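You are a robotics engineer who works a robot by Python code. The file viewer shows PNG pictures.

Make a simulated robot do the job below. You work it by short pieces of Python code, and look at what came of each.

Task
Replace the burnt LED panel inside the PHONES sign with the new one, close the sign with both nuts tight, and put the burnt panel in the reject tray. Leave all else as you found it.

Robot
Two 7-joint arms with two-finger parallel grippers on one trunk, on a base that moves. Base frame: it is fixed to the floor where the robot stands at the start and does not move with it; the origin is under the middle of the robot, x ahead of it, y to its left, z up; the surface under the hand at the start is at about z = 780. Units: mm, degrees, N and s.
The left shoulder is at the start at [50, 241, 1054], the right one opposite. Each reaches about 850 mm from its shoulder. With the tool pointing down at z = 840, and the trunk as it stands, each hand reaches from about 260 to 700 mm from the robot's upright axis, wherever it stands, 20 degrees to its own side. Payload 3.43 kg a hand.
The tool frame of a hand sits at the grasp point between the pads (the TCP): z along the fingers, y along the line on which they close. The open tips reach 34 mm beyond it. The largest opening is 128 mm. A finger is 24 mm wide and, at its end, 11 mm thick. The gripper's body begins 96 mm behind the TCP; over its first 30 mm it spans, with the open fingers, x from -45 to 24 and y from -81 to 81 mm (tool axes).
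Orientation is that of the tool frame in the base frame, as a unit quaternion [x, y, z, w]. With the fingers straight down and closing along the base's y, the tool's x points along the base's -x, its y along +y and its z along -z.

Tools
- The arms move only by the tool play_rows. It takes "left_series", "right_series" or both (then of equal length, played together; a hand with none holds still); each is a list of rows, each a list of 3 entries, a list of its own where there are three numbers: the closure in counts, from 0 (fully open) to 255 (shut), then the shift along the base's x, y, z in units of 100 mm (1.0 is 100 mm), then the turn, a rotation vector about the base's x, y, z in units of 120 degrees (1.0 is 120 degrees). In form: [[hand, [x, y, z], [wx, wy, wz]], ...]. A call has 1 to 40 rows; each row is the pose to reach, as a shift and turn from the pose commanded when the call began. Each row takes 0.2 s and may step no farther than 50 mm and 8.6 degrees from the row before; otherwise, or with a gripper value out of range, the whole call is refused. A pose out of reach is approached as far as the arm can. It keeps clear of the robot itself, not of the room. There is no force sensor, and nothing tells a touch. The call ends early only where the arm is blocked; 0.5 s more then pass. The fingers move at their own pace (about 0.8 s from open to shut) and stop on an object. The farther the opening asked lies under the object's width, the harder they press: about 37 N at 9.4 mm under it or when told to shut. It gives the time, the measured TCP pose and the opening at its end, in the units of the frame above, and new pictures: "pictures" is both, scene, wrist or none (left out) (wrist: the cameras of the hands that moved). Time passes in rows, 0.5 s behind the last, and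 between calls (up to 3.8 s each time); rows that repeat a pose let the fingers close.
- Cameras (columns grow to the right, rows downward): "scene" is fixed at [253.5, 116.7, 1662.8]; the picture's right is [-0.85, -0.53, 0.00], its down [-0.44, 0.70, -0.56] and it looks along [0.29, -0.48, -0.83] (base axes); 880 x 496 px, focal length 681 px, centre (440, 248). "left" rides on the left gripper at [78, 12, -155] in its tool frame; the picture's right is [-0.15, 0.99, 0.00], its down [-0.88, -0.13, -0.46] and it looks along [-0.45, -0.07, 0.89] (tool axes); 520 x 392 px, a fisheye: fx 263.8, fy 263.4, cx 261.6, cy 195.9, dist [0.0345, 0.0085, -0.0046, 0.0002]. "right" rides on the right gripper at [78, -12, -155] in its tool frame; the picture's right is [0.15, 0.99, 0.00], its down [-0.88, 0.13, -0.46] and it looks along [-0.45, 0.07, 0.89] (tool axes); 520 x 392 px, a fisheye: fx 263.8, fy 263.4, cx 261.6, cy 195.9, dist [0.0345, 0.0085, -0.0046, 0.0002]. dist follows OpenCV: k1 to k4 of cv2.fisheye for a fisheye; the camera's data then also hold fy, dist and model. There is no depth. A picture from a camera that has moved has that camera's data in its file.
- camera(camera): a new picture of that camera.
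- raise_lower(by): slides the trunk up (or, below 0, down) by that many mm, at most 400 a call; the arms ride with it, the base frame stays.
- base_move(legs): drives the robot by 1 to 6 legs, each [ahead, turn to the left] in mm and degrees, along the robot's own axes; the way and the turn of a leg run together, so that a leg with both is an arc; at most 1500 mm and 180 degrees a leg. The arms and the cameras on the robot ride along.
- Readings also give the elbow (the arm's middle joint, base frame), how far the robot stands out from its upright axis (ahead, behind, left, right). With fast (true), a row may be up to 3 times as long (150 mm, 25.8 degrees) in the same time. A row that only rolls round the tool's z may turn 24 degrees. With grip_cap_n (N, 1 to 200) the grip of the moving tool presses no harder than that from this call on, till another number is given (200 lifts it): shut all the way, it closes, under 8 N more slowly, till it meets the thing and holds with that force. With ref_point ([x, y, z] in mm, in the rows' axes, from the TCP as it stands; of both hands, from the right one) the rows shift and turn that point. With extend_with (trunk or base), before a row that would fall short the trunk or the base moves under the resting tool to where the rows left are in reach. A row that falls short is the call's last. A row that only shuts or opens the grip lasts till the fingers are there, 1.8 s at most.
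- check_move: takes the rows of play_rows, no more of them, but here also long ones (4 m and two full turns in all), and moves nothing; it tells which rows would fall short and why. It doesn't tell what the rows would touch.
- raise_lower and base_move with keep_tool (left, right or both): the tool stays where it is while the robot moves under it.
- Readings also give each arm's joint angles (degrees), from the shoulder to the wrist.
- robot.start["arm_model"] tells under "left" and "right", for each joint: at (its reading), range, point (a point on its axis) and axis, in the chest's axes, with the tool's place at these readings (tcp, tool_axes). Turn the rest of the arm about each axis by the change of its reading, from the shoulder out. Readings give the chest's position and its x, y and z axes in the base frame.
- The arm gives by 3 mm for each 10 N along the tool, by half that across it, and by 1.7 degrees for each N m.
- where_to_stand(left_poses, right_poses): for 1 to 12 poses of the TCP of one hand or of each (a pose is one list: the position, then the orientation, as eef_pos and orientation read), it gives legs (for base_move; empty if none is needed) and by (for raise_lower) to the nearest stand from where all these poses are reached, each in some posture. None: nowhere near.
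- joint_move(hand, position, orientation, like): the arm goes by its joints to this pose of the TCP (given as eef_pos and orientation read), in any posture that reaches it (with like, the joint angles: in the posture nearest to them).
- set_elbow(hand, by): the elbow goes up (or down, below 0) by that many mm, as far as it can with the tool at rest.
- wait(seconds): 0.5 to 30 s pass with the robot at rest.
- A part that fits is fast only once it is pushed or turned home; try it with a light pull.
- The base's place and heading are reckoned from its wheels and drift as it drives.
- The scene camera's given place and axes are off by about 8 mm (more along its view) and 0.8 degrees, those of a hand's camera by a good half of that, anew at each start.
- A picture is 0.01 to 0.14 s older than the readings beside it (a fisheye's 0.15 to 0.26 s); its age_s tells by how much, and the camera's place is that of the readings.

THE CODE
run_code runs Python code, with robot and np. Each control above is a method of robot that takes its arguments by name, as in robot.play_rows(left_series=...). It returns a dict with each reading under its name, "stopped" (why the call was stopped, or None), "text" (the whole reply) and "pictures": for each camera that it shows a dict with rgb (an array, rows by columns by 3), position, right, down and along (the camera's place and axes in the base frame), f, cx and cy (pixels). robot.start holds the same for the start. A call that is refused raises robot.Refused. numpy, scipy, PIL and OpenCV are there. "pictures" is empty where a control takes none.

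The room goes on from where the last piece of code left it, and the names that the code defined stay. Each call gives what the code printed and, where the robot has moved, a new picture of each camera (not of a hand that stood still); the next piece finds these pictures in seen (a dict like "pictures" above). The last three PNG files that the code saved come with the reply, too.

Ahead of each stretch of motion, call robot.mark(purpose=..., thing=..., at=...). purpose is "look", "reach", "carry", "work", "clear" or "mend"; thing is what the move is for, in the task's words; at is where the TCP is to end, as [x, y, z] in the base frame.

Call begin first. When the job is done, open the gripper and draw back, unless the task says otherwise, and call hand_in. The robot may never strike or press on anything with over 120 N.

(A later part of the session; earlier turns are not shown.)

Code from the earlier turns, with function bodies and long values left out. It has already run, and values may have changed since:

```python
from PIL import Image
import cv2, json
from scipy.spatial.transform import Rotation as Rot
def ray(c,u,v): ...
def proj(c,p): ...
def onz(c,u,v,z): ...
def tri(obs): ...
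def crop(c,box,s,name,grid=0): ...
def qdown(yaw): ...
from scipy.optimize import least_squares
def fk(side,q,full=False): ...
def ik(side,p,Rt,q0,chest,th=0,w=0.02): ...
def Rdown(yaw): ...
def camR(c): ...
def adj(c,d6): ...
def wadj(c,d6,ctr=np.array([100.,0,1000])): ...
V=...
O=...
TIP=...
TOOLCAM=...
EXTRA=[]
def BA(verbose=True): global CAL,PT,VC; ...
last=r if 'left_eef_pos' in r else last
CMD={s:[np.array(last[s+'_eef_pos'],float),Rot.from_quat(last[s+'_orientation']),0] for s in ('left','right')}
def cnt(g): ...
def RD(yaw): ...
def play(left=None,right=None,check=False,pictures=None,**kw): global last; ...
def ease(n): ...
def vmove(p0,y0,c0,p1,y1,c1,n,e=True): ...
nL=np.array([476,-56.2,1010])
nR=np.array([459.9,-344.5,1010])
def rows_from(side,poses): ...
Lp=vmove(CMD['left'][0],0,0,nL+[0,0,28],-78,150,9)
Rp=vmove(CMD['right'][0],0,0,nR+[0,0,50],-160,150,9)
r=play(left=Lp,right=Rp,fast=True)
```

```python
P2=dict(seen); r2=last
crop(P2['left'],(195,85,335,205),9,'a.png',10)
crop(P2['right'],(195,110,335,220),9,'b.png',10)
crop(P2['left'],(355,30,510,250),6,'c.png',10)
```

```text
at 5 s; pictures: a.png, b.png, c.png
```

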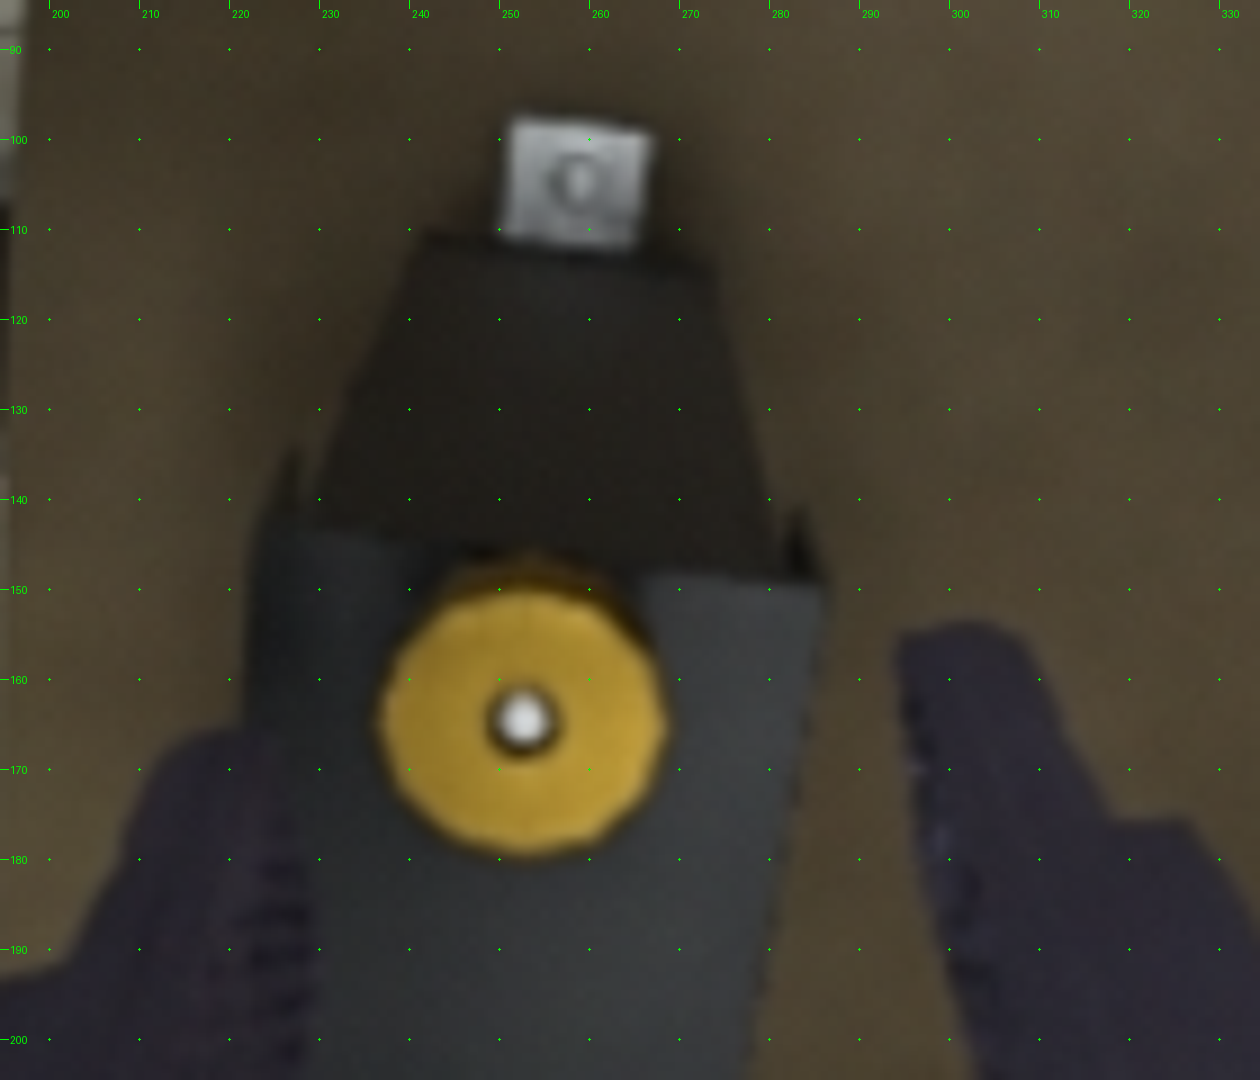

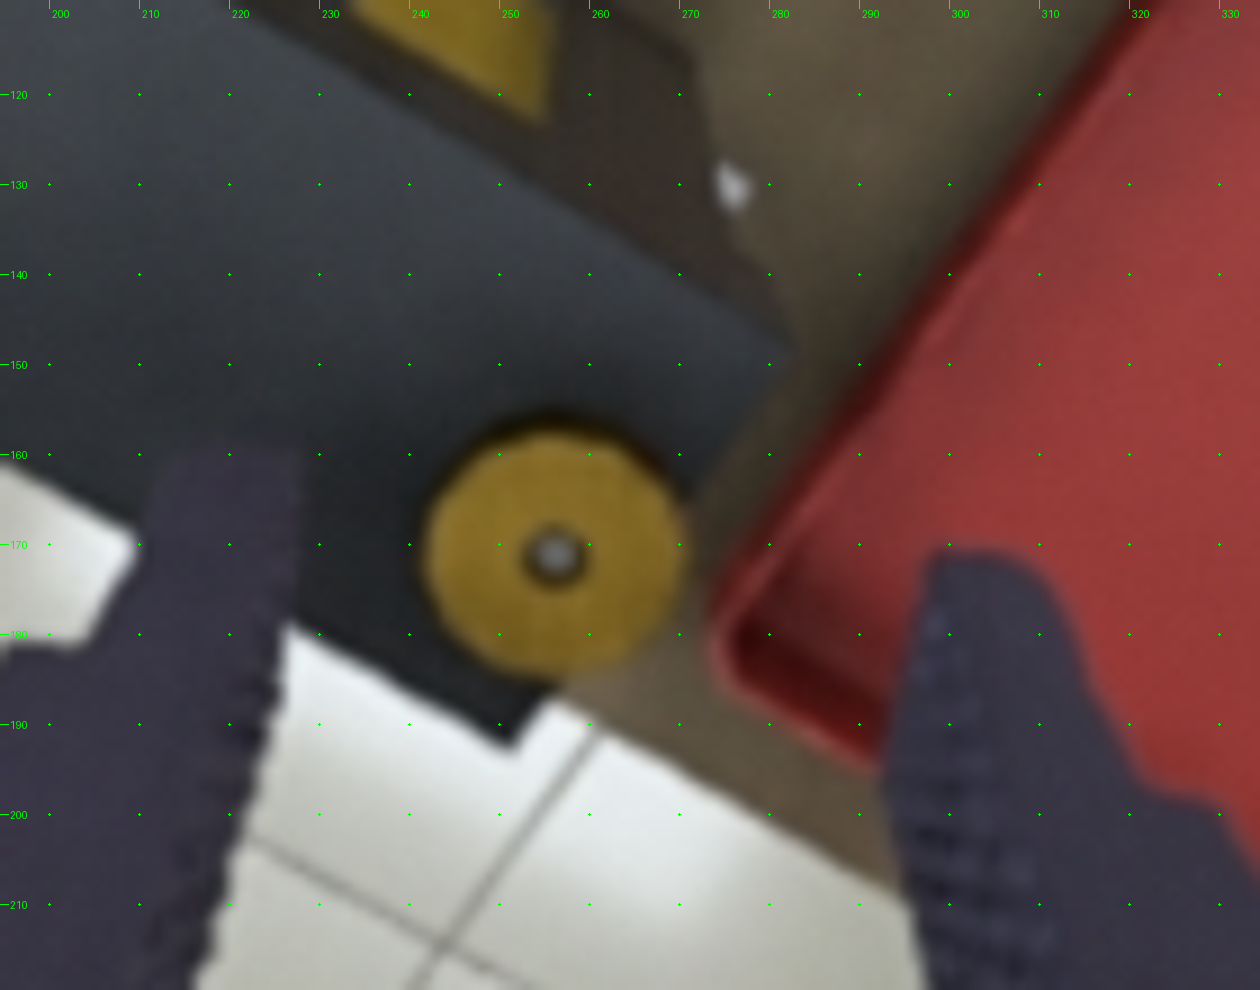

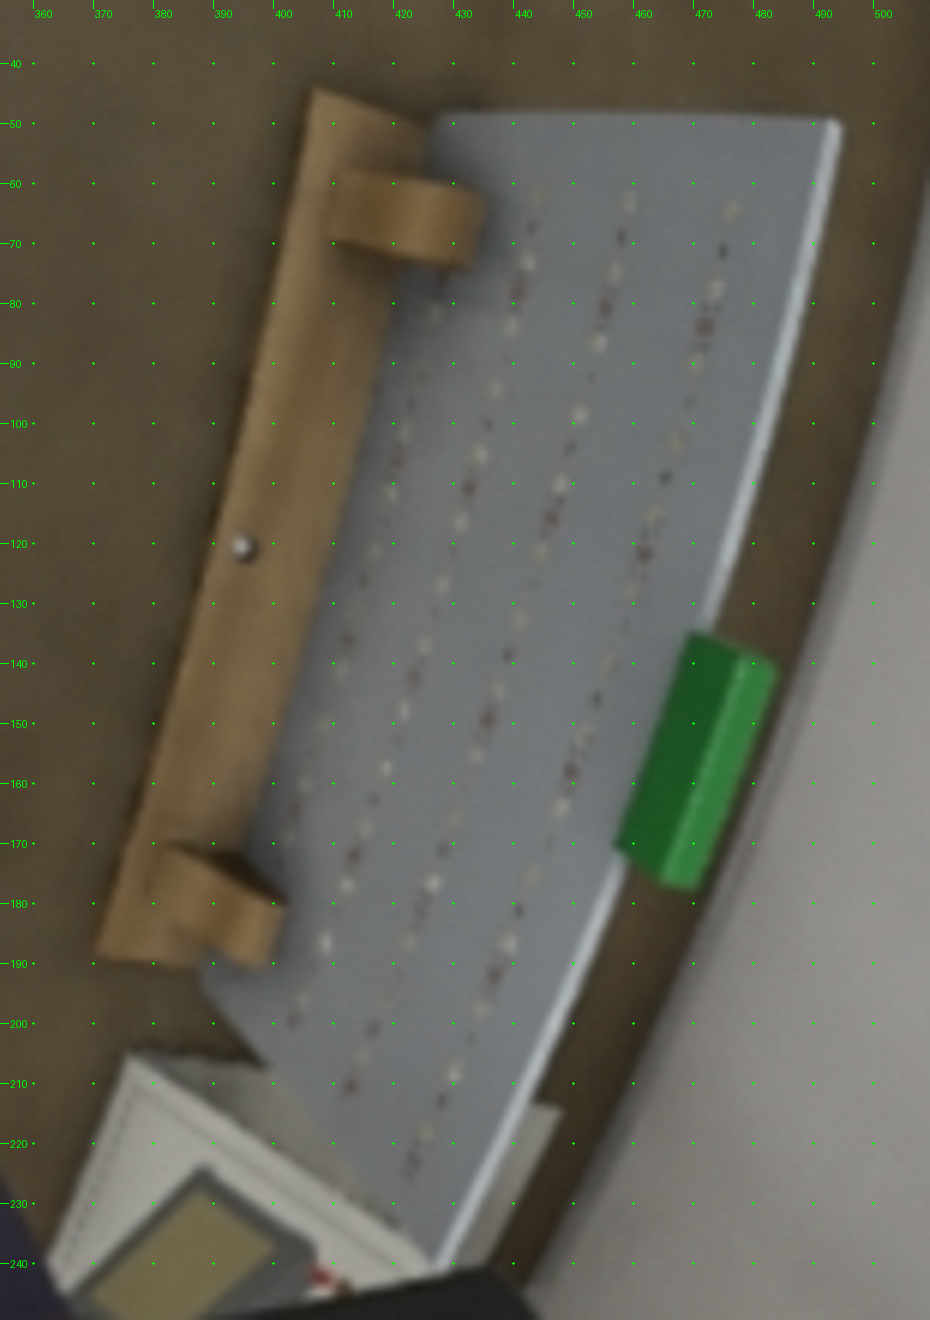

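```python
crop(P2['right'],(0,0,120,100),9,'a.png',10)
crop(P2['right'],(260,50,490,270),5,'b.png',10)
crop(P2['scene'],(260,330,420,496),7,'c.png',10)
```

```text
at 5 s; pictures: a.png, b.png, c.png
```

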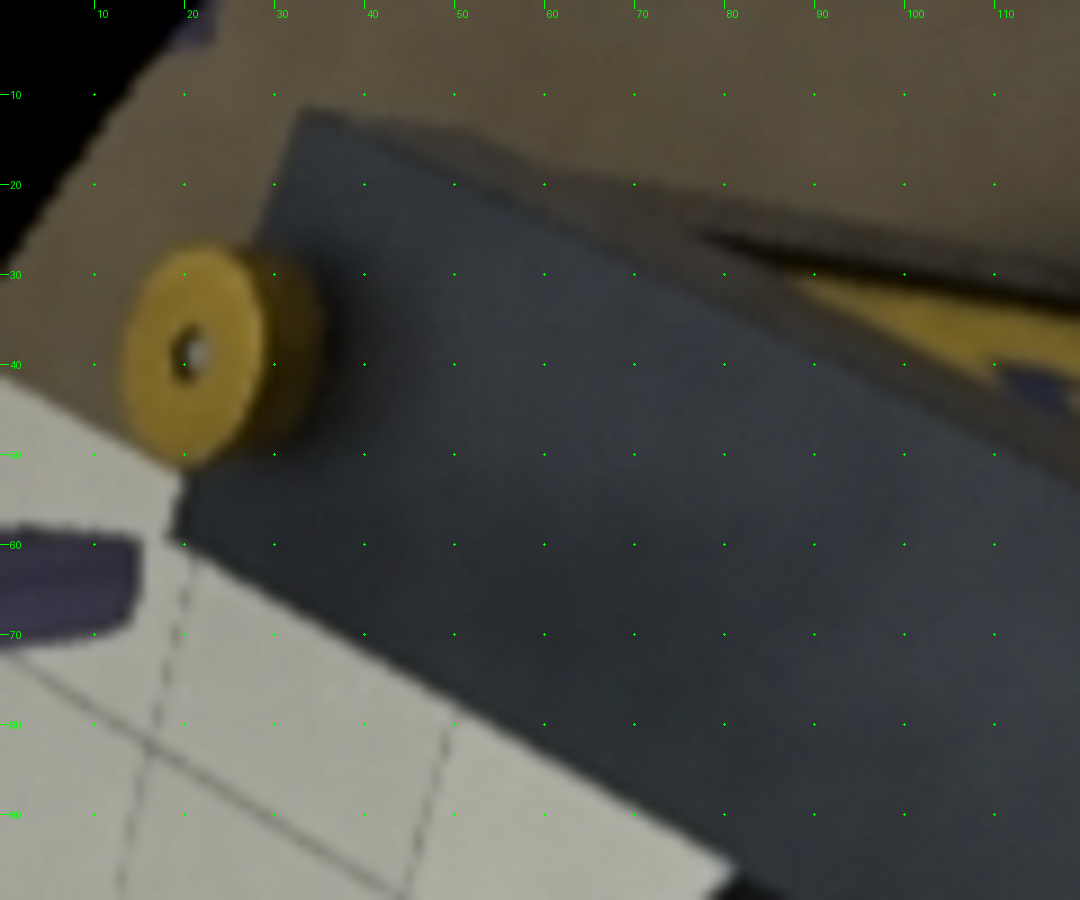

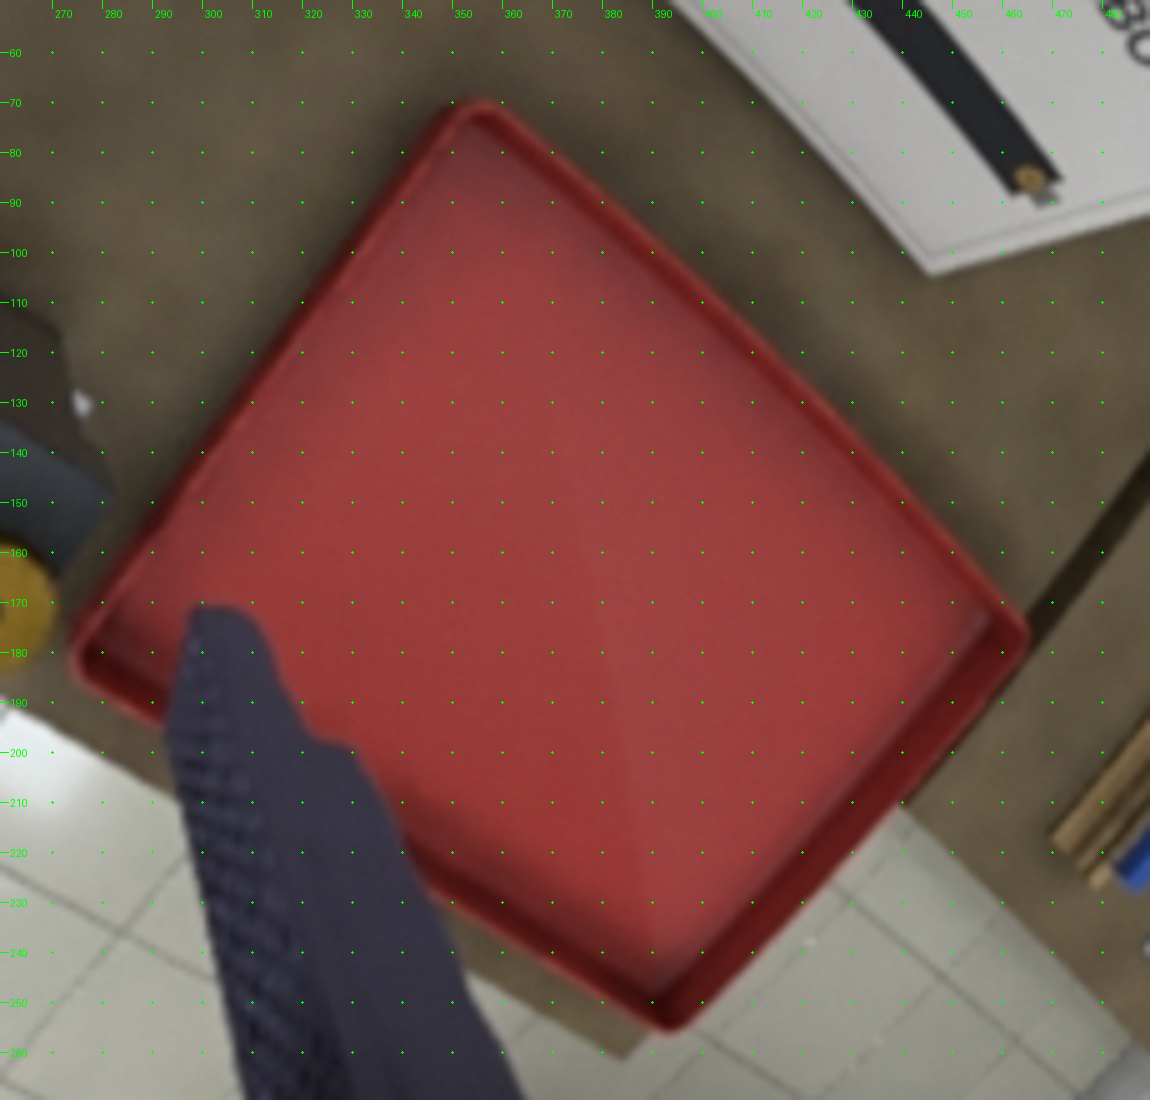

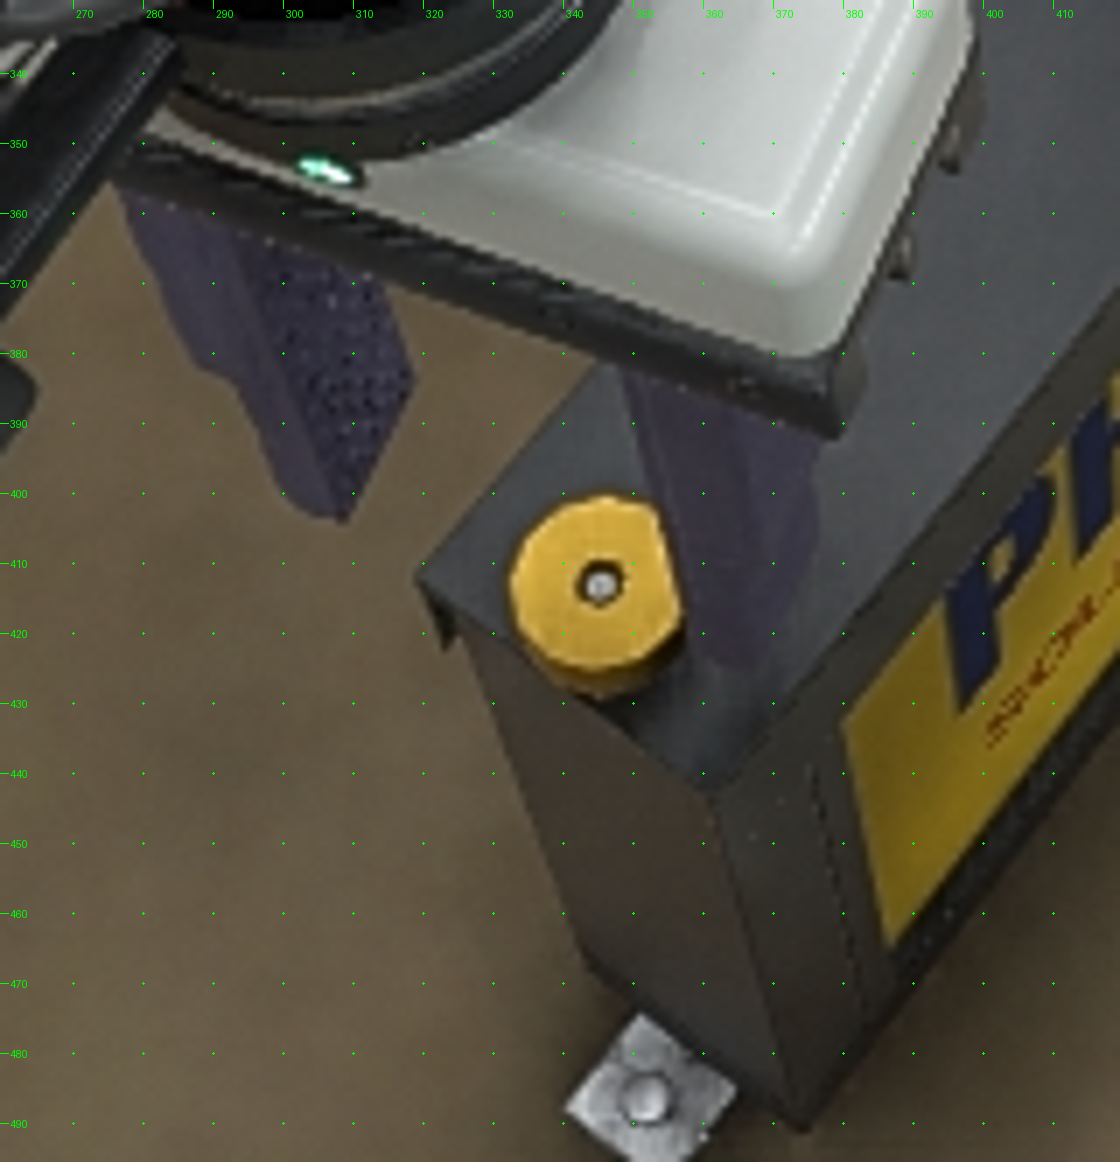

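```python
V['L2']=('left',P2['left'],2); V['R2']=('right',P2['right'],2)
def add(v,d):
    for n,uv in d.items(): O.setdefault(n,{})[v]=uv
add('L2',{'nutL':(252.6,164.9),'footL':(258.7,104.7),'rFL':(286.7,149.5),'rNL':(223,143),'bNL':(241.7,110),'stL':(406.7,44),'stR':(370.3,188.3),'stS':(395.2,120.7),'pTL':(493.6,49.3),'gTL':(481,139.5),'gTR':(467.7,177.3),'bdL':(376,205)})
add('R2',{'nutR':(256.1,171.2),'nutL':(20.8,39),'rFL':(33,11.5),'rNL':(18,59.5),'rNR':(251.3,193.3),'rFR':(282.7,148.3),'bdR':(445.7,104.5)})
O['trNL']={'R2':(273.5,182),'R1':(227.5,62),'R0':(208,143)}
O['trFL']={'R2':(355.5,69.3),'R1':(209.5,176.5),'R0':(193.5,263.5)}
O['trFR']={'R2':(465.3,177),'R1':(75,152.5)}
O['trNR']={'R2':(393.5,256),'R1':(77,48),'R0':(35.5,120)}
TIP['left']+=[((12,26.4,33),(294,155))]
TIP['right']+=[((12,-26.4,33),(228,159.5)),((12,26.4,33),(297.7,171)),((-12,26.4,33),(292.3,196))]
Rl2=Rot.from_quat(r2['left_orientation']).as_matrix(); pl2=np.array(r2['left_eef_pos'])
EXTRA[1]=lambda cal,vc,pt:np.r_[(proj(vc['S'],pl2+Rl2@[12,26.4,33])-[308.7,404])/1,(proj(vc['S'],pl2+Rl2@[-12,26.4,33])-[318.8,383.5])/1]
def BA(verbose=True,only=None):
    global CAL,PT,VC
    names=[n for n in O if len(O[n])>1]; vs=[v for v in V if v!='S']
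    p0=np.concatenate([tri([(V[v][1],*uv) for v,uv in O[n].items()])[0] for n in names])
    def unpack(x):
        cal={'scene':x[0:6],'left':x[6:12],'right':x[12:18]}
        vc={'S':adj(V['S'][1],cal['scene'])}
        for i,v in enumerate(vs):
            c=adj(adj(V[v][1],cal[V[v][0]]),x[30+6*i:36+6*i]); g=V[v][2]
            vc[v]=wadj(c,x[18+6*g:24+6*g]) if g<2 else c
        k=30+6*len(vs)
        return cal,vc,{n:x[k+3*i:k+3*i+3] for i,n in enumerate(names)}
    def f(x):
        cal,vc,pt=unpack(x); r=[x[0:6]/[8,8,12,.8,.8,.8],x[6:12]/[3,3,4,.5,.5,.5],x[12:18]/[3,3,4,.5,.5,.5],x[18:24]/[5,3,.5,.05,.05,.4],x[24:30]/[8,2,1,.1,.5,.2]]
        r.append((x[30:30+6*len(vs)].reshape(-1,6)/[.6,.6,.6,.12,.12,.12]).ravel())
        for n in names:
            for v,uv in O[n].items(): r.append((proj(vc[v],pt[n])-uv)/(1.0 if n[:2]=='tr' else 0.5))
        for s in TIP:
            c=adj(TOOLCAM[s],cal[s])
            for t,uv in TIP[s]: r.append((proj(c,t)-uv)/1.2)
        for e in EXTRA: r.append(np.atleast_1d(e(cal,vc,pt)))
        return np.concatenate(r)
    res=least_squares(f,np.r_[np.zeros(30+6*len(vs)),p0],loss='soft_l1',f_scale=2,max_nfev=25)
    CAL,VC,PT=unpack(res.x)
    cov=np.linalg.inv(res.jac.T@res.jac); sd=np.sqrt(np.diag(cov)); k=30+6*len(vs)
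    if verbose:
        print({a:np.round(b,2).tolist() for a,b in CAL.items()},res.x[18:30],res.cost)
        for i,n in enumerate(names):
            if only is None or n in only: print(n,PT[n],sd[k+3*i:k+3*i+3],{v:round(float(np.linalg.norm(proj(VC[v],PT[n])-uv)),1) for v,uv in O[n].items()})
BA()
```

```text
{'scene': [4.63, -1.89, 3.68, 0.4, 0.06, -0.33], 'left': [-0.11, -0.88, -2.13, -0.8, 0.13, -0.09], 'right': [-0.78, -1.72, 0.97, 0.25, 0.29, -0.33]} [ -0.5   0.2   0.4  -0.   -0.   -0.5 -11.7   0.7  -0.5   0.1  -0.2  -0.3] 69.91111023267234
nutL [467.3 -56.3 988.4] [0.6 0.6 1.1] {'S': 0.3, 'L0': 0.2, 'R0': 0.4, 'L1': 0.2, 'R1': 0.1, 'L2': 0.3, 'R2': 0.4}
nutR [ 448.2 -345.8  988.6] [0.8 0.8 1.2] {'S': 0.1, 'L0': 0.2, 'L1': 0.2, 'R1': 0.3, 'R2': 0.3}
footL [469.6 -34.9 777. ] [1.  0.9 3.3] {'S': 0.3, 'L0': 0.2, 'L1': 0.2, 'L2': 0.2}
footR [ 448.7 -367.7  777. ] [1.5 1.2 3.3] {'R0': 0.7, 'R1': 0.6}
rNL [440.  -43.  972.2] [0.7 0.6 1.1] {'S': 0.1, 'L0': 0.5, 'L1': 0.8, 'R1': 0.3, 'R0': 1.4, 'L2': 0.2, 'R2': 0.3}
rFL [496.6 -46.3 972.3] [0.7 0.6 1.1] {'S': 0.1, 'L0': 0.1, 'L1': 0.6, 'R1': 0.4, 'L2': 0.2, 'R2': 0.3}
rNR [ 419.3 -355.2  972.4] [0.8 0.8 1.2] {'S': 0.4, 'L0': 0.8, 'L1': 0.7, 'R0': 0.5, 'R2': 0.7}
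rFR [ 475.6 -359.4  972.4] [0.8 0.8 1.2] {'S': 0.3, 'L0': 0.8, 'L1': 0.5, 'R1': 0.8, 'R2': 0.3}
bNL [442.7 -44.8 779. ] [0.9 0.8 2.1] {'S': 0.2, 'L0': 0.8, 'R0': 0.2, 'L2': 0.3}
stL [699.4  94.2 782.7] [1.8 1.3 2.4] {'S': 0.2, 'L0': 0.5, 'L1': 0.1, 'R1': 0.3, 'L2': 0.4}
stR [ 682.  -165.4  782.7] [1.5 1.1 2.4] {'S': 0.5, 'L0': 0.6, 'L1': 0.4, 'R1': 0.4, 'L2': 0.2}
stS [704.1 -37.5 775.9] [3.4 1.3 6. ] {'S': 0.2, 'L0': 0.7, 'L1': 0.5, 'L2': 0.2}
pTL [739.5  96.2 934. ] [1.7 1.2 1.8] {'S': 0.3, 'L1': 0.3, 'L2': 0.3}
pTR [ 721.5 -173.2  934. ] [1.4 1.1 1.8] {'S': 0.5, 'L1': 0.5, 'R1': 0.2}
pBL [742.4  96.4 778.8] [3.2 1.4 4.9] {'S': 0.1, 'L0': 0.8, 'L1': 0.7}
gTL [734.5 -14.4 950.5] [2.2 1.1 2.6] {'S': 0.3, 'L1': 0.4, 'L2': 0.3}
gTR [731.  -63.7 950.6] [2.2 1.2 2.6] {'S': 0.6, 'L1': 0.7, 'L2': 0.7}
bdL [ 704.6 -201.3  780.8] [1.6 1.3 2.6] {'S': 0.2, 'L0': 0.2, 'L1': 0.4, 'R1': 0.3, 'L2': 0.1}
bdR [ 670.3 -622.3  780.8] [1.8 2.6 2.6] {'S': 0.1, 'L0': 0.3, 'L1': 0.2, 'R2': 0.3}
F1 [678.8 147.2 789.5] [2.3 2.  3.5] {'L0': 0.3, 'L1': 0.5, 'R1': 0.4}
trNL [ 377.1 -414.3  794.3] [1.5 1.6 4.4] {'R2': 0.3, 'R1': 0.9, 'R0': 0.9}
trFL [ 607.5 -428.1  805.9] [2.5 1.9 4.8] {'R2': 0.5, 'R1': 0.5, 'R0': 0.4}
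trFR [ 571.1 -702.3  858.3] [ 9.4 21.6 25.4] {'R2': 5.2, 'R1': 3.5}
trNR [ 357.  -729.1  809. ] [2.2 5.5 5.6] {'R2': 0.9, 'R1': 0.8, 'R0': 0.9}
at 5 s; pictures: none, as the robot has not moved
```

```python
for s in CMD: CMD[s][0]=np.array(last[s+'_eef_pos'],float)
nL=np.array([467.3,-56.3,1010.]); nR=np.array([448.2,-345.8,1010.])
robot.mark(purpose="reach",thing="both nuts",at=nL.tolist())
Lp=vmove(CMD['left'][0],-78,150,nL+[0,0,18],-78,160,4)+vmove(nL+[0,0,18],-78,160,nL,-78,165,4)
Rp=vmove(CMD['right'][0],-160,150,nR+[0,0,16],-270,160,5,False)+vmove(nR+[0,0,16],-270,160,nR,-290,165,3)
r=play(left=Lp,right=Rp,fast=True)
```

```text
left t 7.6 pos [467.1, -56.9, 1010.4] err [-0.2 -0.6  0.4] rot err [0.23, 0.11, -0.3] gap 46.0 q [101.9, 4.0, -89.8, 102.5, -78.1, 88.6, -159.8]
right t 7.6 pos [448.1, -345.8, 1009.7] err [-0.1  0.  -0.3] rot err [-0.09, -0.07, -0.36] gap 45.9 q [112.1, 84.7, -99.5, 131.3, -80.2, 98.2, 157.3]
at 8 s; pictures: scene, right, left
```

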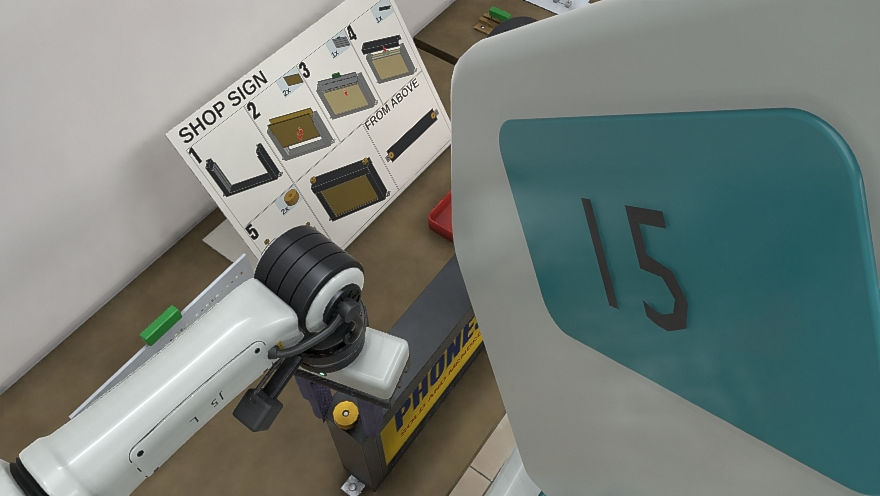

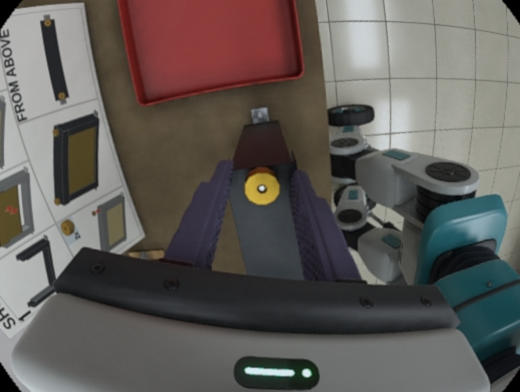

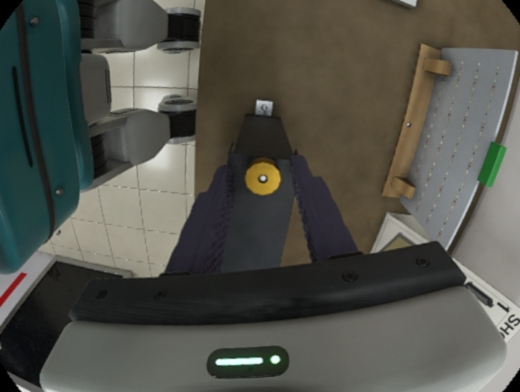

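```python
P3=dict(seen); r3=last
def nutfit(c,guess,rad=22):
    im=cv2.resize(c['rgb'],None,fx=4,fy=4,interpolation=cv2.INTER_CUBIC).astype(float)
    yl=(im[...,0]+im[...,1])/2-im[...,2]
    Y,X=np.mgrid[:im.shape[0],:im.shape[1]]; X=(X+.5)/4-.5; Y=(Y+.5)/4-.5
    d=np.hypot(X-guess[0],Y-guess[1])
    ref=np.median(yl[(d>rad*.3)&(d<rad*.55)])
    m=((yl>ref*0.62)&(d<rad)).astype(np.uint8)
    cs,_=cv2.findContours(m,cv2.RETR_EXTERNAL,cv2.CHAIN_APPROX_NONE); c0=max(cs,key=len)
    (x,y),(a,b),an=cv2.fitEllipse(c0)
    return ((x+.5)/4-.5,(y+.5)/4-.5),(a/4,b/4)
def TC(s): return adj(TOOLCAM[s],CAL[s])
def intool(s,uv,z): return onz(TC(s),*uv,z)
for s,g in (('left',(262.5,178)),('right',(261.5,188))):
    uv,ab=nutfit(P3[s],g); print(s,uv,ab,intool(s,uv,21.5),proj(TC(s),[0,0,21.5]))
crop(P3['left'],(205,90,325,220),8,'a.png',10)
crop(P3['right'],(205,95,325,225),8,'b.png',10)
```

```text
left (262.87890625, 178.14064025878906) (31.953022003173828, 34.223602294921875) [ 1.1  1.9 21.5] [260.5 179.9]
right (261.3580322265625, 188.13925170898438) (31.614748001098633, 33.957366943359375) [-2.   0.2 21.5] [261.5 185.7]
at 8 s; pictures: a.png, b.png
```

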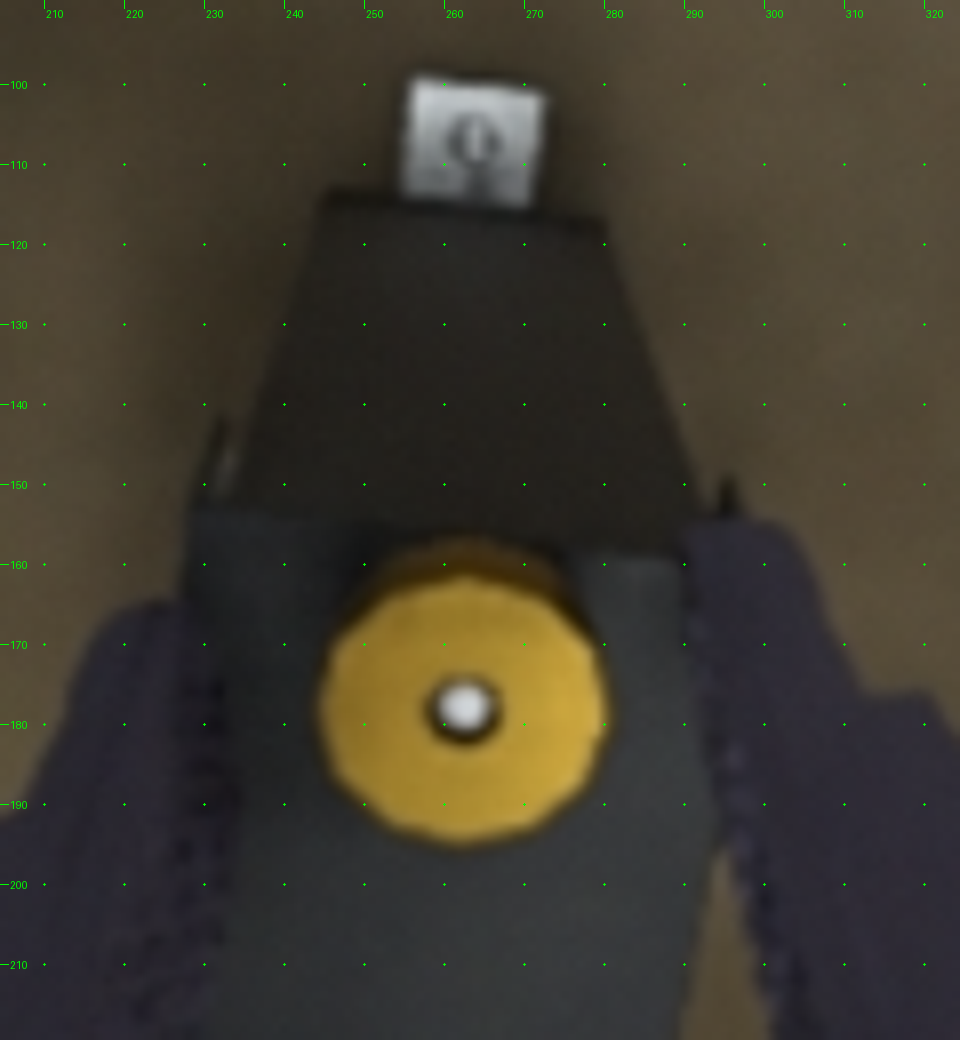

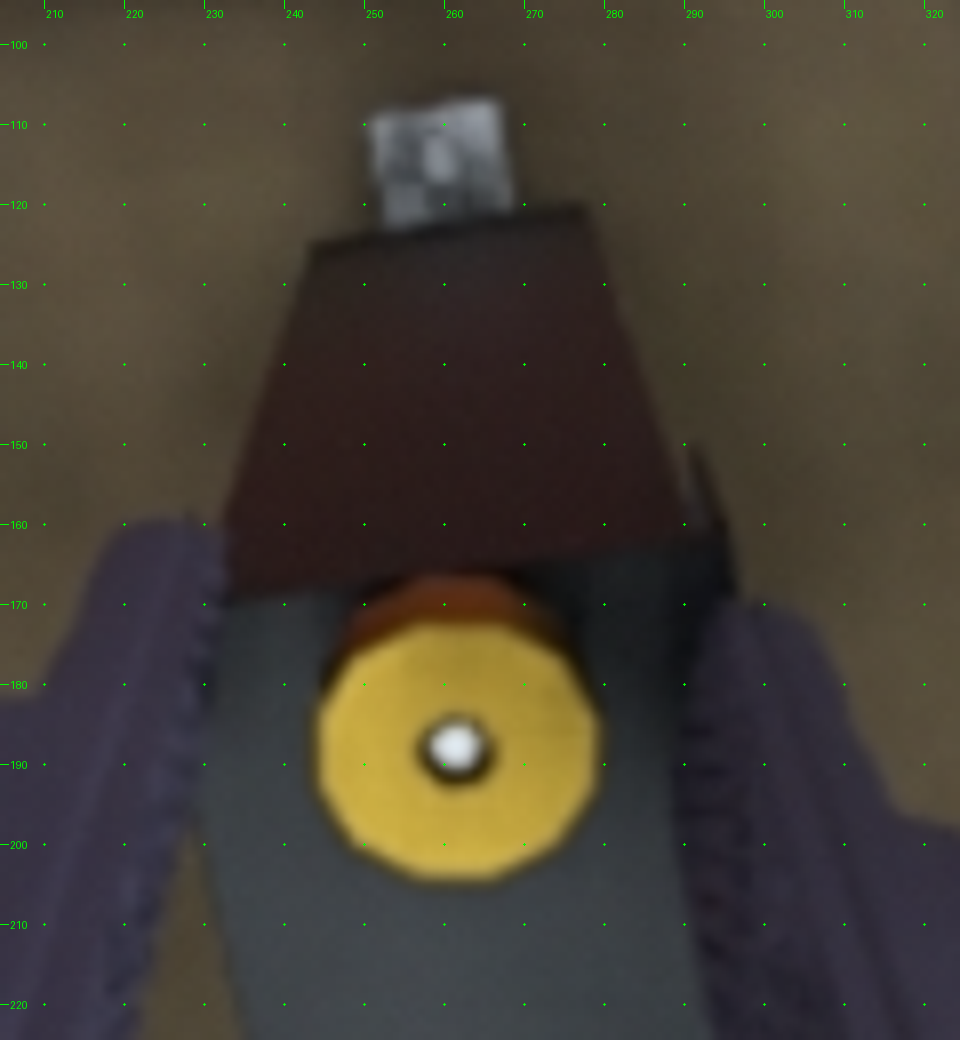

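```python
V['L3']=('left',P3['left'],2); V['R3']=('right',P3['right'],2)
add('L3',{'nutL':(262.5,178.2),'footL':(263.6,107.3),'rNL':(228.5,153),'bNL':(245,112.7)})
add('R3',{'nutR':(261.5,188.3),'footR':(259.5,114.5),'rNR':(296,161)})
del O['trFR']['R1']
O['trNL']['R3']=(303,80); O['trFL']['R3']=(138,105)
BA(only=['nutL','nutR','rNL','rFL','rNR','rFR','footL','footR','bNL','trNL','trFL'])
for s,v in (('left','L3'),('right','R3')):
    Rt=Rot.from_quat(r3[s+'_orientation']); print(s,Rt.inv().apply(PT['nutL' if s=='left' else 'nutR']-r3[s+'_eef_pos']))
```

```text
{'scene': [6.09, -5.34, 1.25, 0.17, -0.08, -0.39], 'left': [-0.32, -0.36, -2.55, -0.58, 0.21, -0.12], 'right': [-0.72, -1.54, 0.85, 0.39, 0.26, -0.37]} [  0.1   0.2   0.6   0.   -0.   -0.4 -10.4   1.8  -0.5   0.1  -0.3  -0.4] 110.08127127900553
nutL [467.4 -55.5 988.8] [0.5 0.5 1. ] {'S': 0.2, 'L0': 0.2, 'R0': 0.5, 'L1': 0.2, 'R1': 0.2, 'L2': 0.3, 'R2': 0.4, 'L3': 0.1}
nutR [ 448.5 -345.1  989.2] [0.6 0.6 1. ] {'S': 0.3, 'L0': 0.1, 'L1': 0.3, 'R1': 0.2, 'R2': 0.2, 'R3': 0.3}
footL [469.  -33.1 780.3] [0.8 0.8 3. ] {'S': 0.5, 'L0': 0.7, 'L1': 0.6, 'L2': 0.2, 'L3': 0.2}
footR [ 447.9 -366.9  778.8] [1. 1. 3.] {'R0': 1.2, 'R1': 0.7, 'R3': 0.4}
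rNL [440.1 -42.5 972.6] [0.6 0.5 1. ] {'S': 0.2, 'L0': 0.4, 'L1': 1.0, 'R1': 0.5, 'R0': 1.5, 'L2': 0.3, 'R2': 0.4, 'L3': 0.3}
rFL [496.7 -45.5 972.7] [0.6 0.6 1. ] {'S': 0.2, 'L0': 0.1, 'L1': 0.4, 'R1': 0.2, 'L2': 0.3, 'R2': 0.3}
rNR [ 419.7 -354.7  972.9] [0.6 0.6 1. ] {'S': 0.6, 'L0': 1.0, 'L1': 0.7, 'R0': 1.0, 'R2': 0.7, 'R3': 0.2}
rFR [ 475.9 -358.8  972.7] [0.6 0.7 1.1] {'S': 0.3, 'L0': 0.6, 'L1': 0.5, 'R1': 0.6, 'R2': 0.3}
bNL [442.5 -43.4 778.4] [0.8 0.8 2. ] {'S': 0.2, 'L0': 1.1, 'R0': 0.3, 'L2': 0.3, 'L3': 0.2}
trNL [ 379.9 -409.4  810.1] [1.7 1.7 6.9] {'R2': 1.8, 'R1': 2.3, 'R0': 4.7, 'R3': 2.7}
trFL [ 605.6 -425.6  813.9] [2.5 1.5 5.1] {'R2': 1.0, 'R1': 1.0, 'R0': 2.0, 'R3': 0.8}
left [ 1.2  0.5 21.6]
right [-0.8 -0.1 20.5]
at 8 s; pictures: none, as the robot has not moved
```

```python
nL=np.array([467.9,-55.2,1010.]); nR=np.array([448.6,-345.0,1010.])
robot.mark(purpose="work",thing="unscrew both nuts",at=nL.tolist())
def roll(p,y0,y1,c,n,dz=0):
    return [(p+np.array([0,0,dz*(i+1)/n]),RD(y0+(y1-y0)*(i+1)/n),c) for i in range(n)]
Lp=[(nL,RD(-78),165),(nL,RD(-78),255)]
Rp=[(nR,RD(-290),165),(nR,RD(-290),255)]
Lp+=roll(nL,-78,42,255,6); Rp+=roll(nR,-290,-170,255,6)
r=play(left=Lp,right=Rp)
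```

```text
left t 10.0 pos [466.3, -53.5, 1009.7] err [-1.6  1.7 -0.3] rot err [0.15, -0.07, -0.06] gap 25.5 q [110.2, 4.0, -97.5, 102.8, -71.4, 80.2, -41.9]
right t 10.0 pos [448.5, -343.6, 1010.9] err [-0.1  1.4  0.9] rot err [-0.1, -0.12, -0.02] gap 25.5 q [105.0, 84.6, -92.3, 131.4, -80.6, 98.5, 37.2]
at 10 s; pictures: scene, right, left
```

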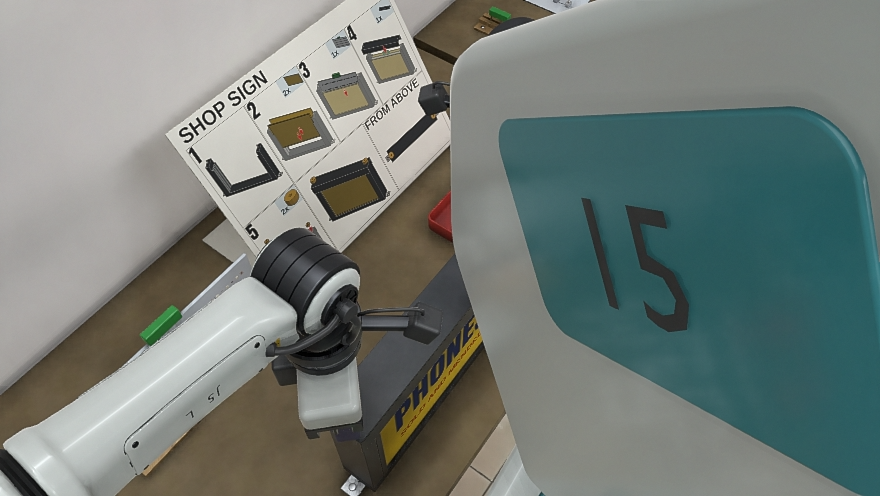

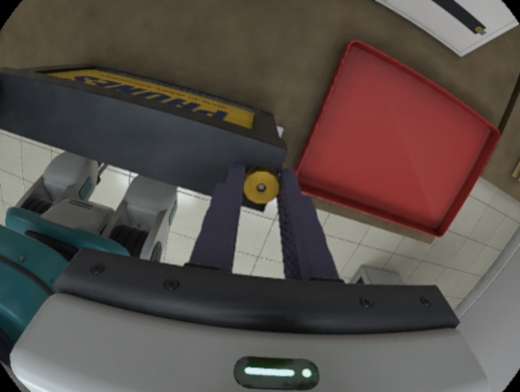

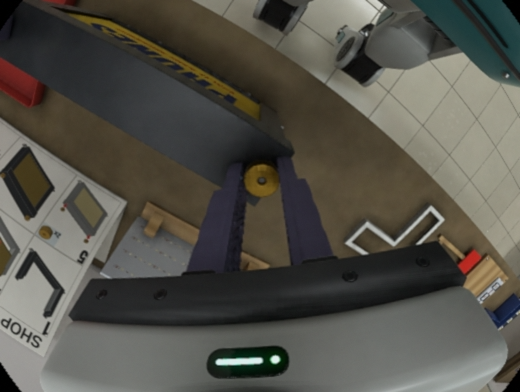

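```python
P4=dict(seen); r4=last
def two(PP,name='a.png',box=(220,140,305,225),s=8):
    ims=[Image.fromarray(PP[k]['rgb']).crop(box).resize(((box[2]-box[0])*s,(box[3]-box[1])*s),Image.BICUBIC) for k in ('left','right')]
    W=Image.new('RGB',(ims[0].width*2,ims[0].height)); W.paste(ims[0],(0,0)); W.paste(ims[1],(ims[0].width,0)); W.save(name)
two(P4)
for s,g in (('left',(261.5,179)),('right',(261.5,187))):
    uv,ab=nutfit(P4[s],g); print(s,uv,ab,intool(s,uv,21.5))
print(last['text'])
```

```text
left (260.8421630859375, 180.48779296875) (31.151084899902344, 33.73893356323242) [-0.3  0.3 21.5]
right (260.63201904296875, 186.55300903320312) (32.38539123535156, 33.779205322265625) [-0.5 -0.6 21.5]
time: 10.0
left_eef_pos: [466.3, -53.5, 1009.7]
left_orientation: [-0.358, 0.934, 0.001, 0.001]
left_finger_gap: 25.5
left_joint angles: [110.2, 4.0, -97.5, 102.8, -71.4, 80.2, -41.9]
left_elbow: [479.9, 238.9, 1292.2]
right_eef_pos: [448.5, -343.6, 1010.9]
right_orientation: [0.996, 0.087, 0.001, 0.001]
right_finger_gap: 25.5
right_joint angles: [105.0, 84.6, -92.3, 131.4, -80.6, 98.5, 37.2]
right_elbow: [232.8, -550.6, 1199.7]
left joints allow a turn about the tool's z of: [130.0, -250.0]
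right joints allow a turn about the tool's z of: [130.0, -210.0]
trunk travel left (down, up): [-357.0, 44.0]
robot x, y, heading: [136.6, 1.3, -0.1]
stands out: [410.0, 280.0, 301.0, 610.0]
chest position: [136.8, 0.2, 1187.3]
chest axes: [[1.0, -0.0036, 0.0003], [0.0036, 1.0, -0.0006], [-0.0003, 0.0006, 1.0]]
at 10 s; pictures: a.png
```

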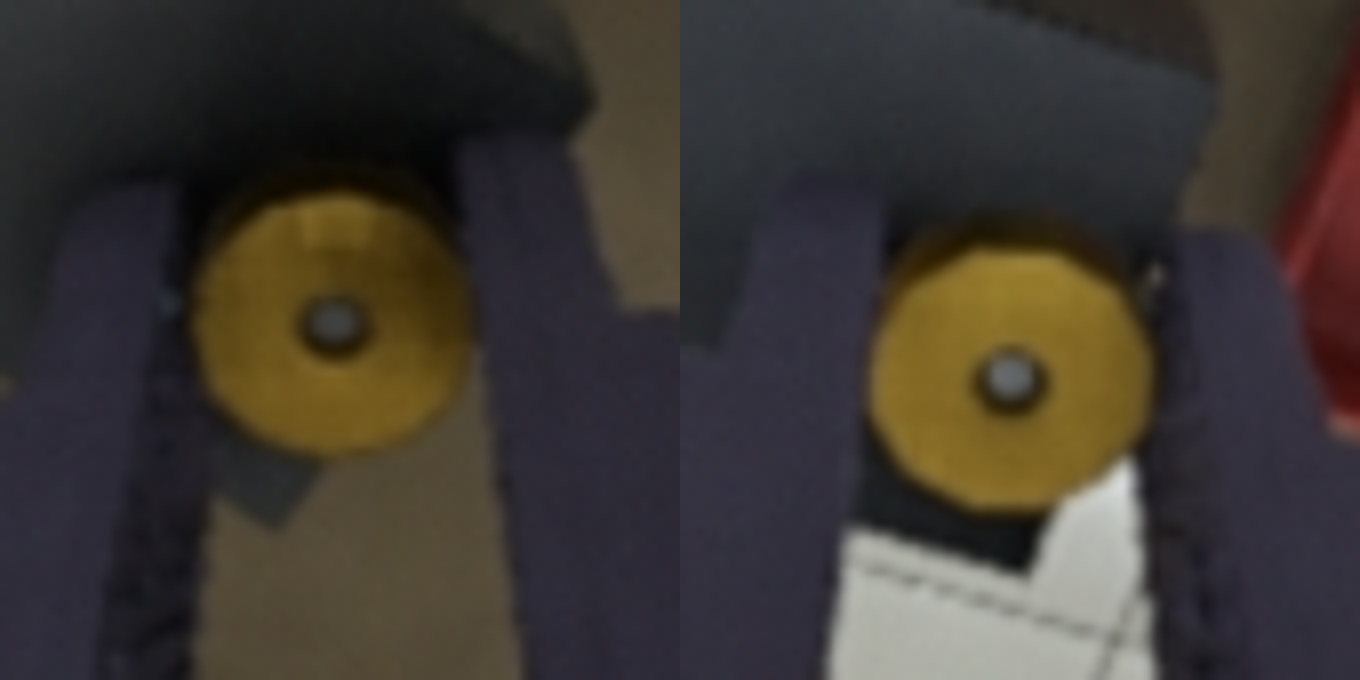

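```python
Lp=roll(nL,42,237,255,9); Rp=roll(nR,-170,25,255,9)
r=play(left=Lp,right=Rp,pictures='wrist')
P5=dict(r['pictures']); r5=last
two(P5)
for s,g in (('left',(261.5,179)),('right',(261.5,187))):
    uv,ab=nutfit(P5[s],g); print(s,uv,ab,intool(s,uv,21.5))
print(last['text'])
```

```text
left t 12.6 pos [466.3, -54.9, 1010.4] err [-1.6  0.3  0.4] rot err [0.05, -0.1, 0.23] gap 25.4 q [137.5, -5.8, -121.6, 102.8, -40.7, 55.3, 135.5]
right t 12.6 pos [448.3, -344.8, 1012.2] err [-0.3  0.2  2.2] rot err [0.04, 0.36, 0.07] gap 25.5 q [103.9, 84.4, -91.0, 130.9, -80.1, 99.0, -158.0]
left (261.3667907714844, 179.6824188232422) (33.62092208862305, 34.002769470214844) [ 0.3  0.7 21.5]
right (259.9239196777344, 186.4682159423828) (30.63800811767578, 34.52153396606445) [-0.5 -1.1 21.5]
time: 12.6
left_eef_pos: [466.3, -54.9, 1010.4]
left_orientation: [0.878, 0.479, 0.001, 0.0]
left_finger_gap: 25.4
left_joint angles: [137.5, -5.8, -121.6, 102.8, -40.7, 55.3, 135.5]
left_elbow: [404.1, 192.2, 1405.4]
right_eef_pos: [448.3, -344.8, 1012.2]
right_orientation: [-0.217, 0.976, 0.001, -0.003]
right_finger_gap: 25.5
right_joint angles: [103.9, 84.4, -91.0, 130.9, -80.1, 99.0, -158.0]
right_elbow: [234.2, -547.3, 1199.0]
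left joints allow a turn about the tool's z of: [320.0, -50.0]
right joints allow a turn about the tool's z of: [330.0, -10.0]
trunk travel left (down, up): [-357.0, 44.0]
robot x, y, heading: [136.6, 1.3, -0.1]
stands out: [404.0, 280.0, 297.0, 610.0]
chest position: [137.2, 0.8, 1185.9]
chest axes: [[1.0, -0.0037, 0.0008], [0.0037, 1.0, -0.0004], [-0.0008, 0.0004, 1.0]]
at 13 s; pictures: scene, right, left, a.png
```

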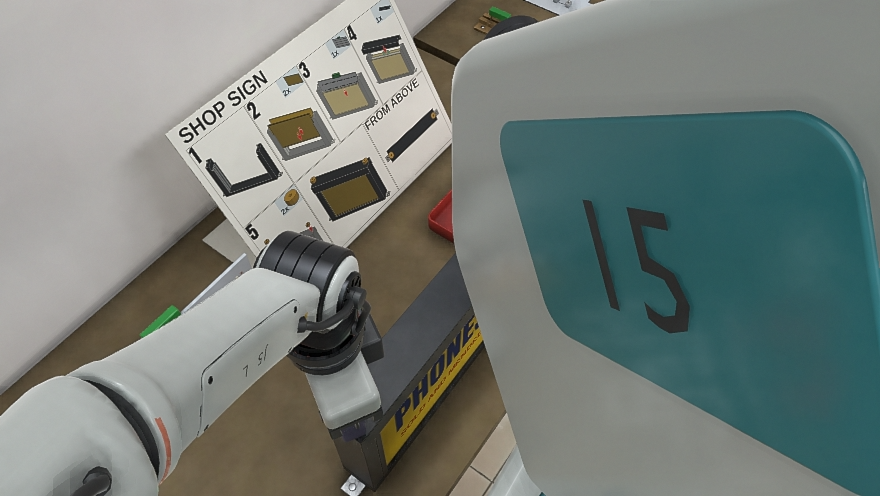

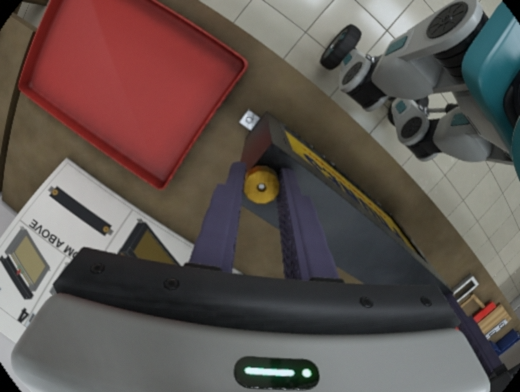

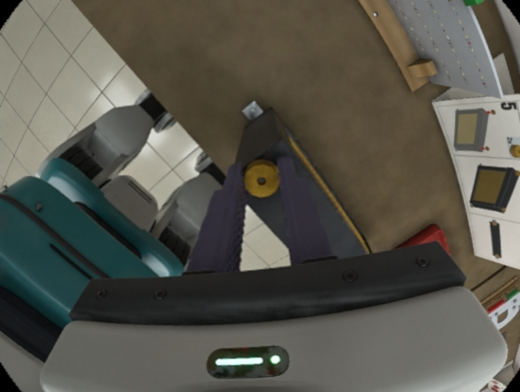

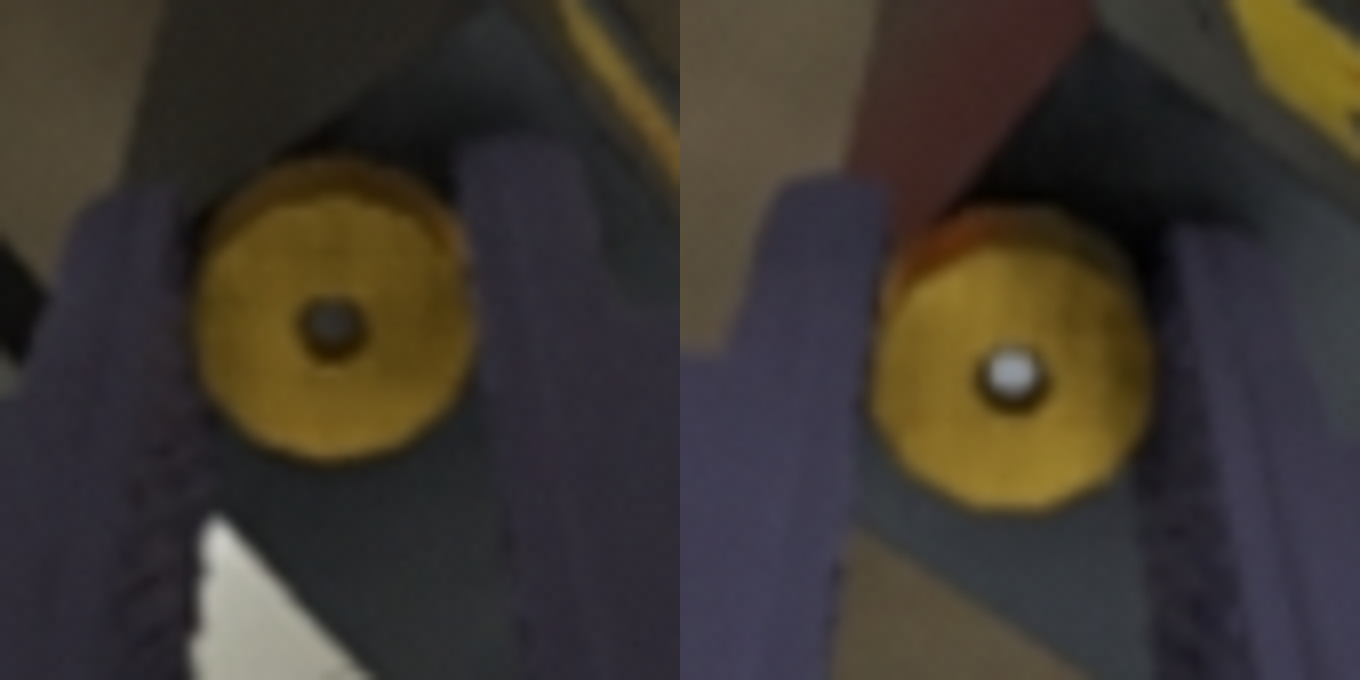

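```python
TURN={'left':315,'right':315}
LOG=[]
def stroke_ccw(z0,dz,yl,yr):
    pL=np.array([nL[0],nL[1],z0[0]]); pR=np.array([nR[0],nR[1],z0[1]])
    cL,cR=CMD['left'][0].copy(),CMD['right'][0].copy()
    Lp=[(cL,RD(yl),172)]+[(cL+(pL-cL)*min(1,(i+1)/3),R_,c) for i,(p,R_,c) in enumerate(roll(pL,yl,-80,172,14))]+[(pL,RD(-80),172),(pL,RD(-80),255)]+roll(pL,-80,240,255,14,dz)
    Rp=[(cR,RD(yr),172)]+[(cR+(pR-cR)*min(1,(i+1)/3),R_,c) for i,(p,R_,c) in enumerate(roll(pR,yr,-292,172,14))]+[(pR,RD(-292),172),(pR,RD(-292),255)]+roll(pR,-292,28,255,14,dz)
    r=play(left=Lp,right=Rp,fast=True,pictures='wrist')
    TURN['left']+=320; TURN['right']+=320
    PP=dict(r['pictures']); two(PP); LOG.append((dict(TURN),r))
    for s,g in (('left',(261.5,179)),('right',(261.5,187))):
        uv,ab=nutfit(PP[s],g); print(s,np.round(uv,1),np.round(ab,1),intool(s,uv,21.5))
    print(TURN)
    return r
nL[:2]=[467.3,-55.0]; nR[:2]=[448.5,-344.6]
r=stroke_ccw((1011,1011),5,237,25)
```

```text
left t 21.3 pos [466.2, -55.4, 1010.8] err [-1.1 -0.4 -5.2] rot err [0.24, 0.27, -0.41] gap 25.7 q [137.3, -5.8, -121.4, 102.7, -40.8, 55.6, 138.0]
right t 21.3 pos [447.2, -344.3, 1013.2] err [-1.3  0.3 -2.8] rot err [0.03, 0.36, -0.09] gap 25.3 q [100.8, 84.3, -87.4, 131.1, -80.1, 99.5, -160.4]
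left [261.1 179.4] [33.6 34.4] [ 0.6  0.6 21.5]
right [260.2 185.9] [31.6 34.3] [ 0.  -1.  21.5]
{'left': 635, 'right': 635}
at 21 s; pictures: scene, a.png
```

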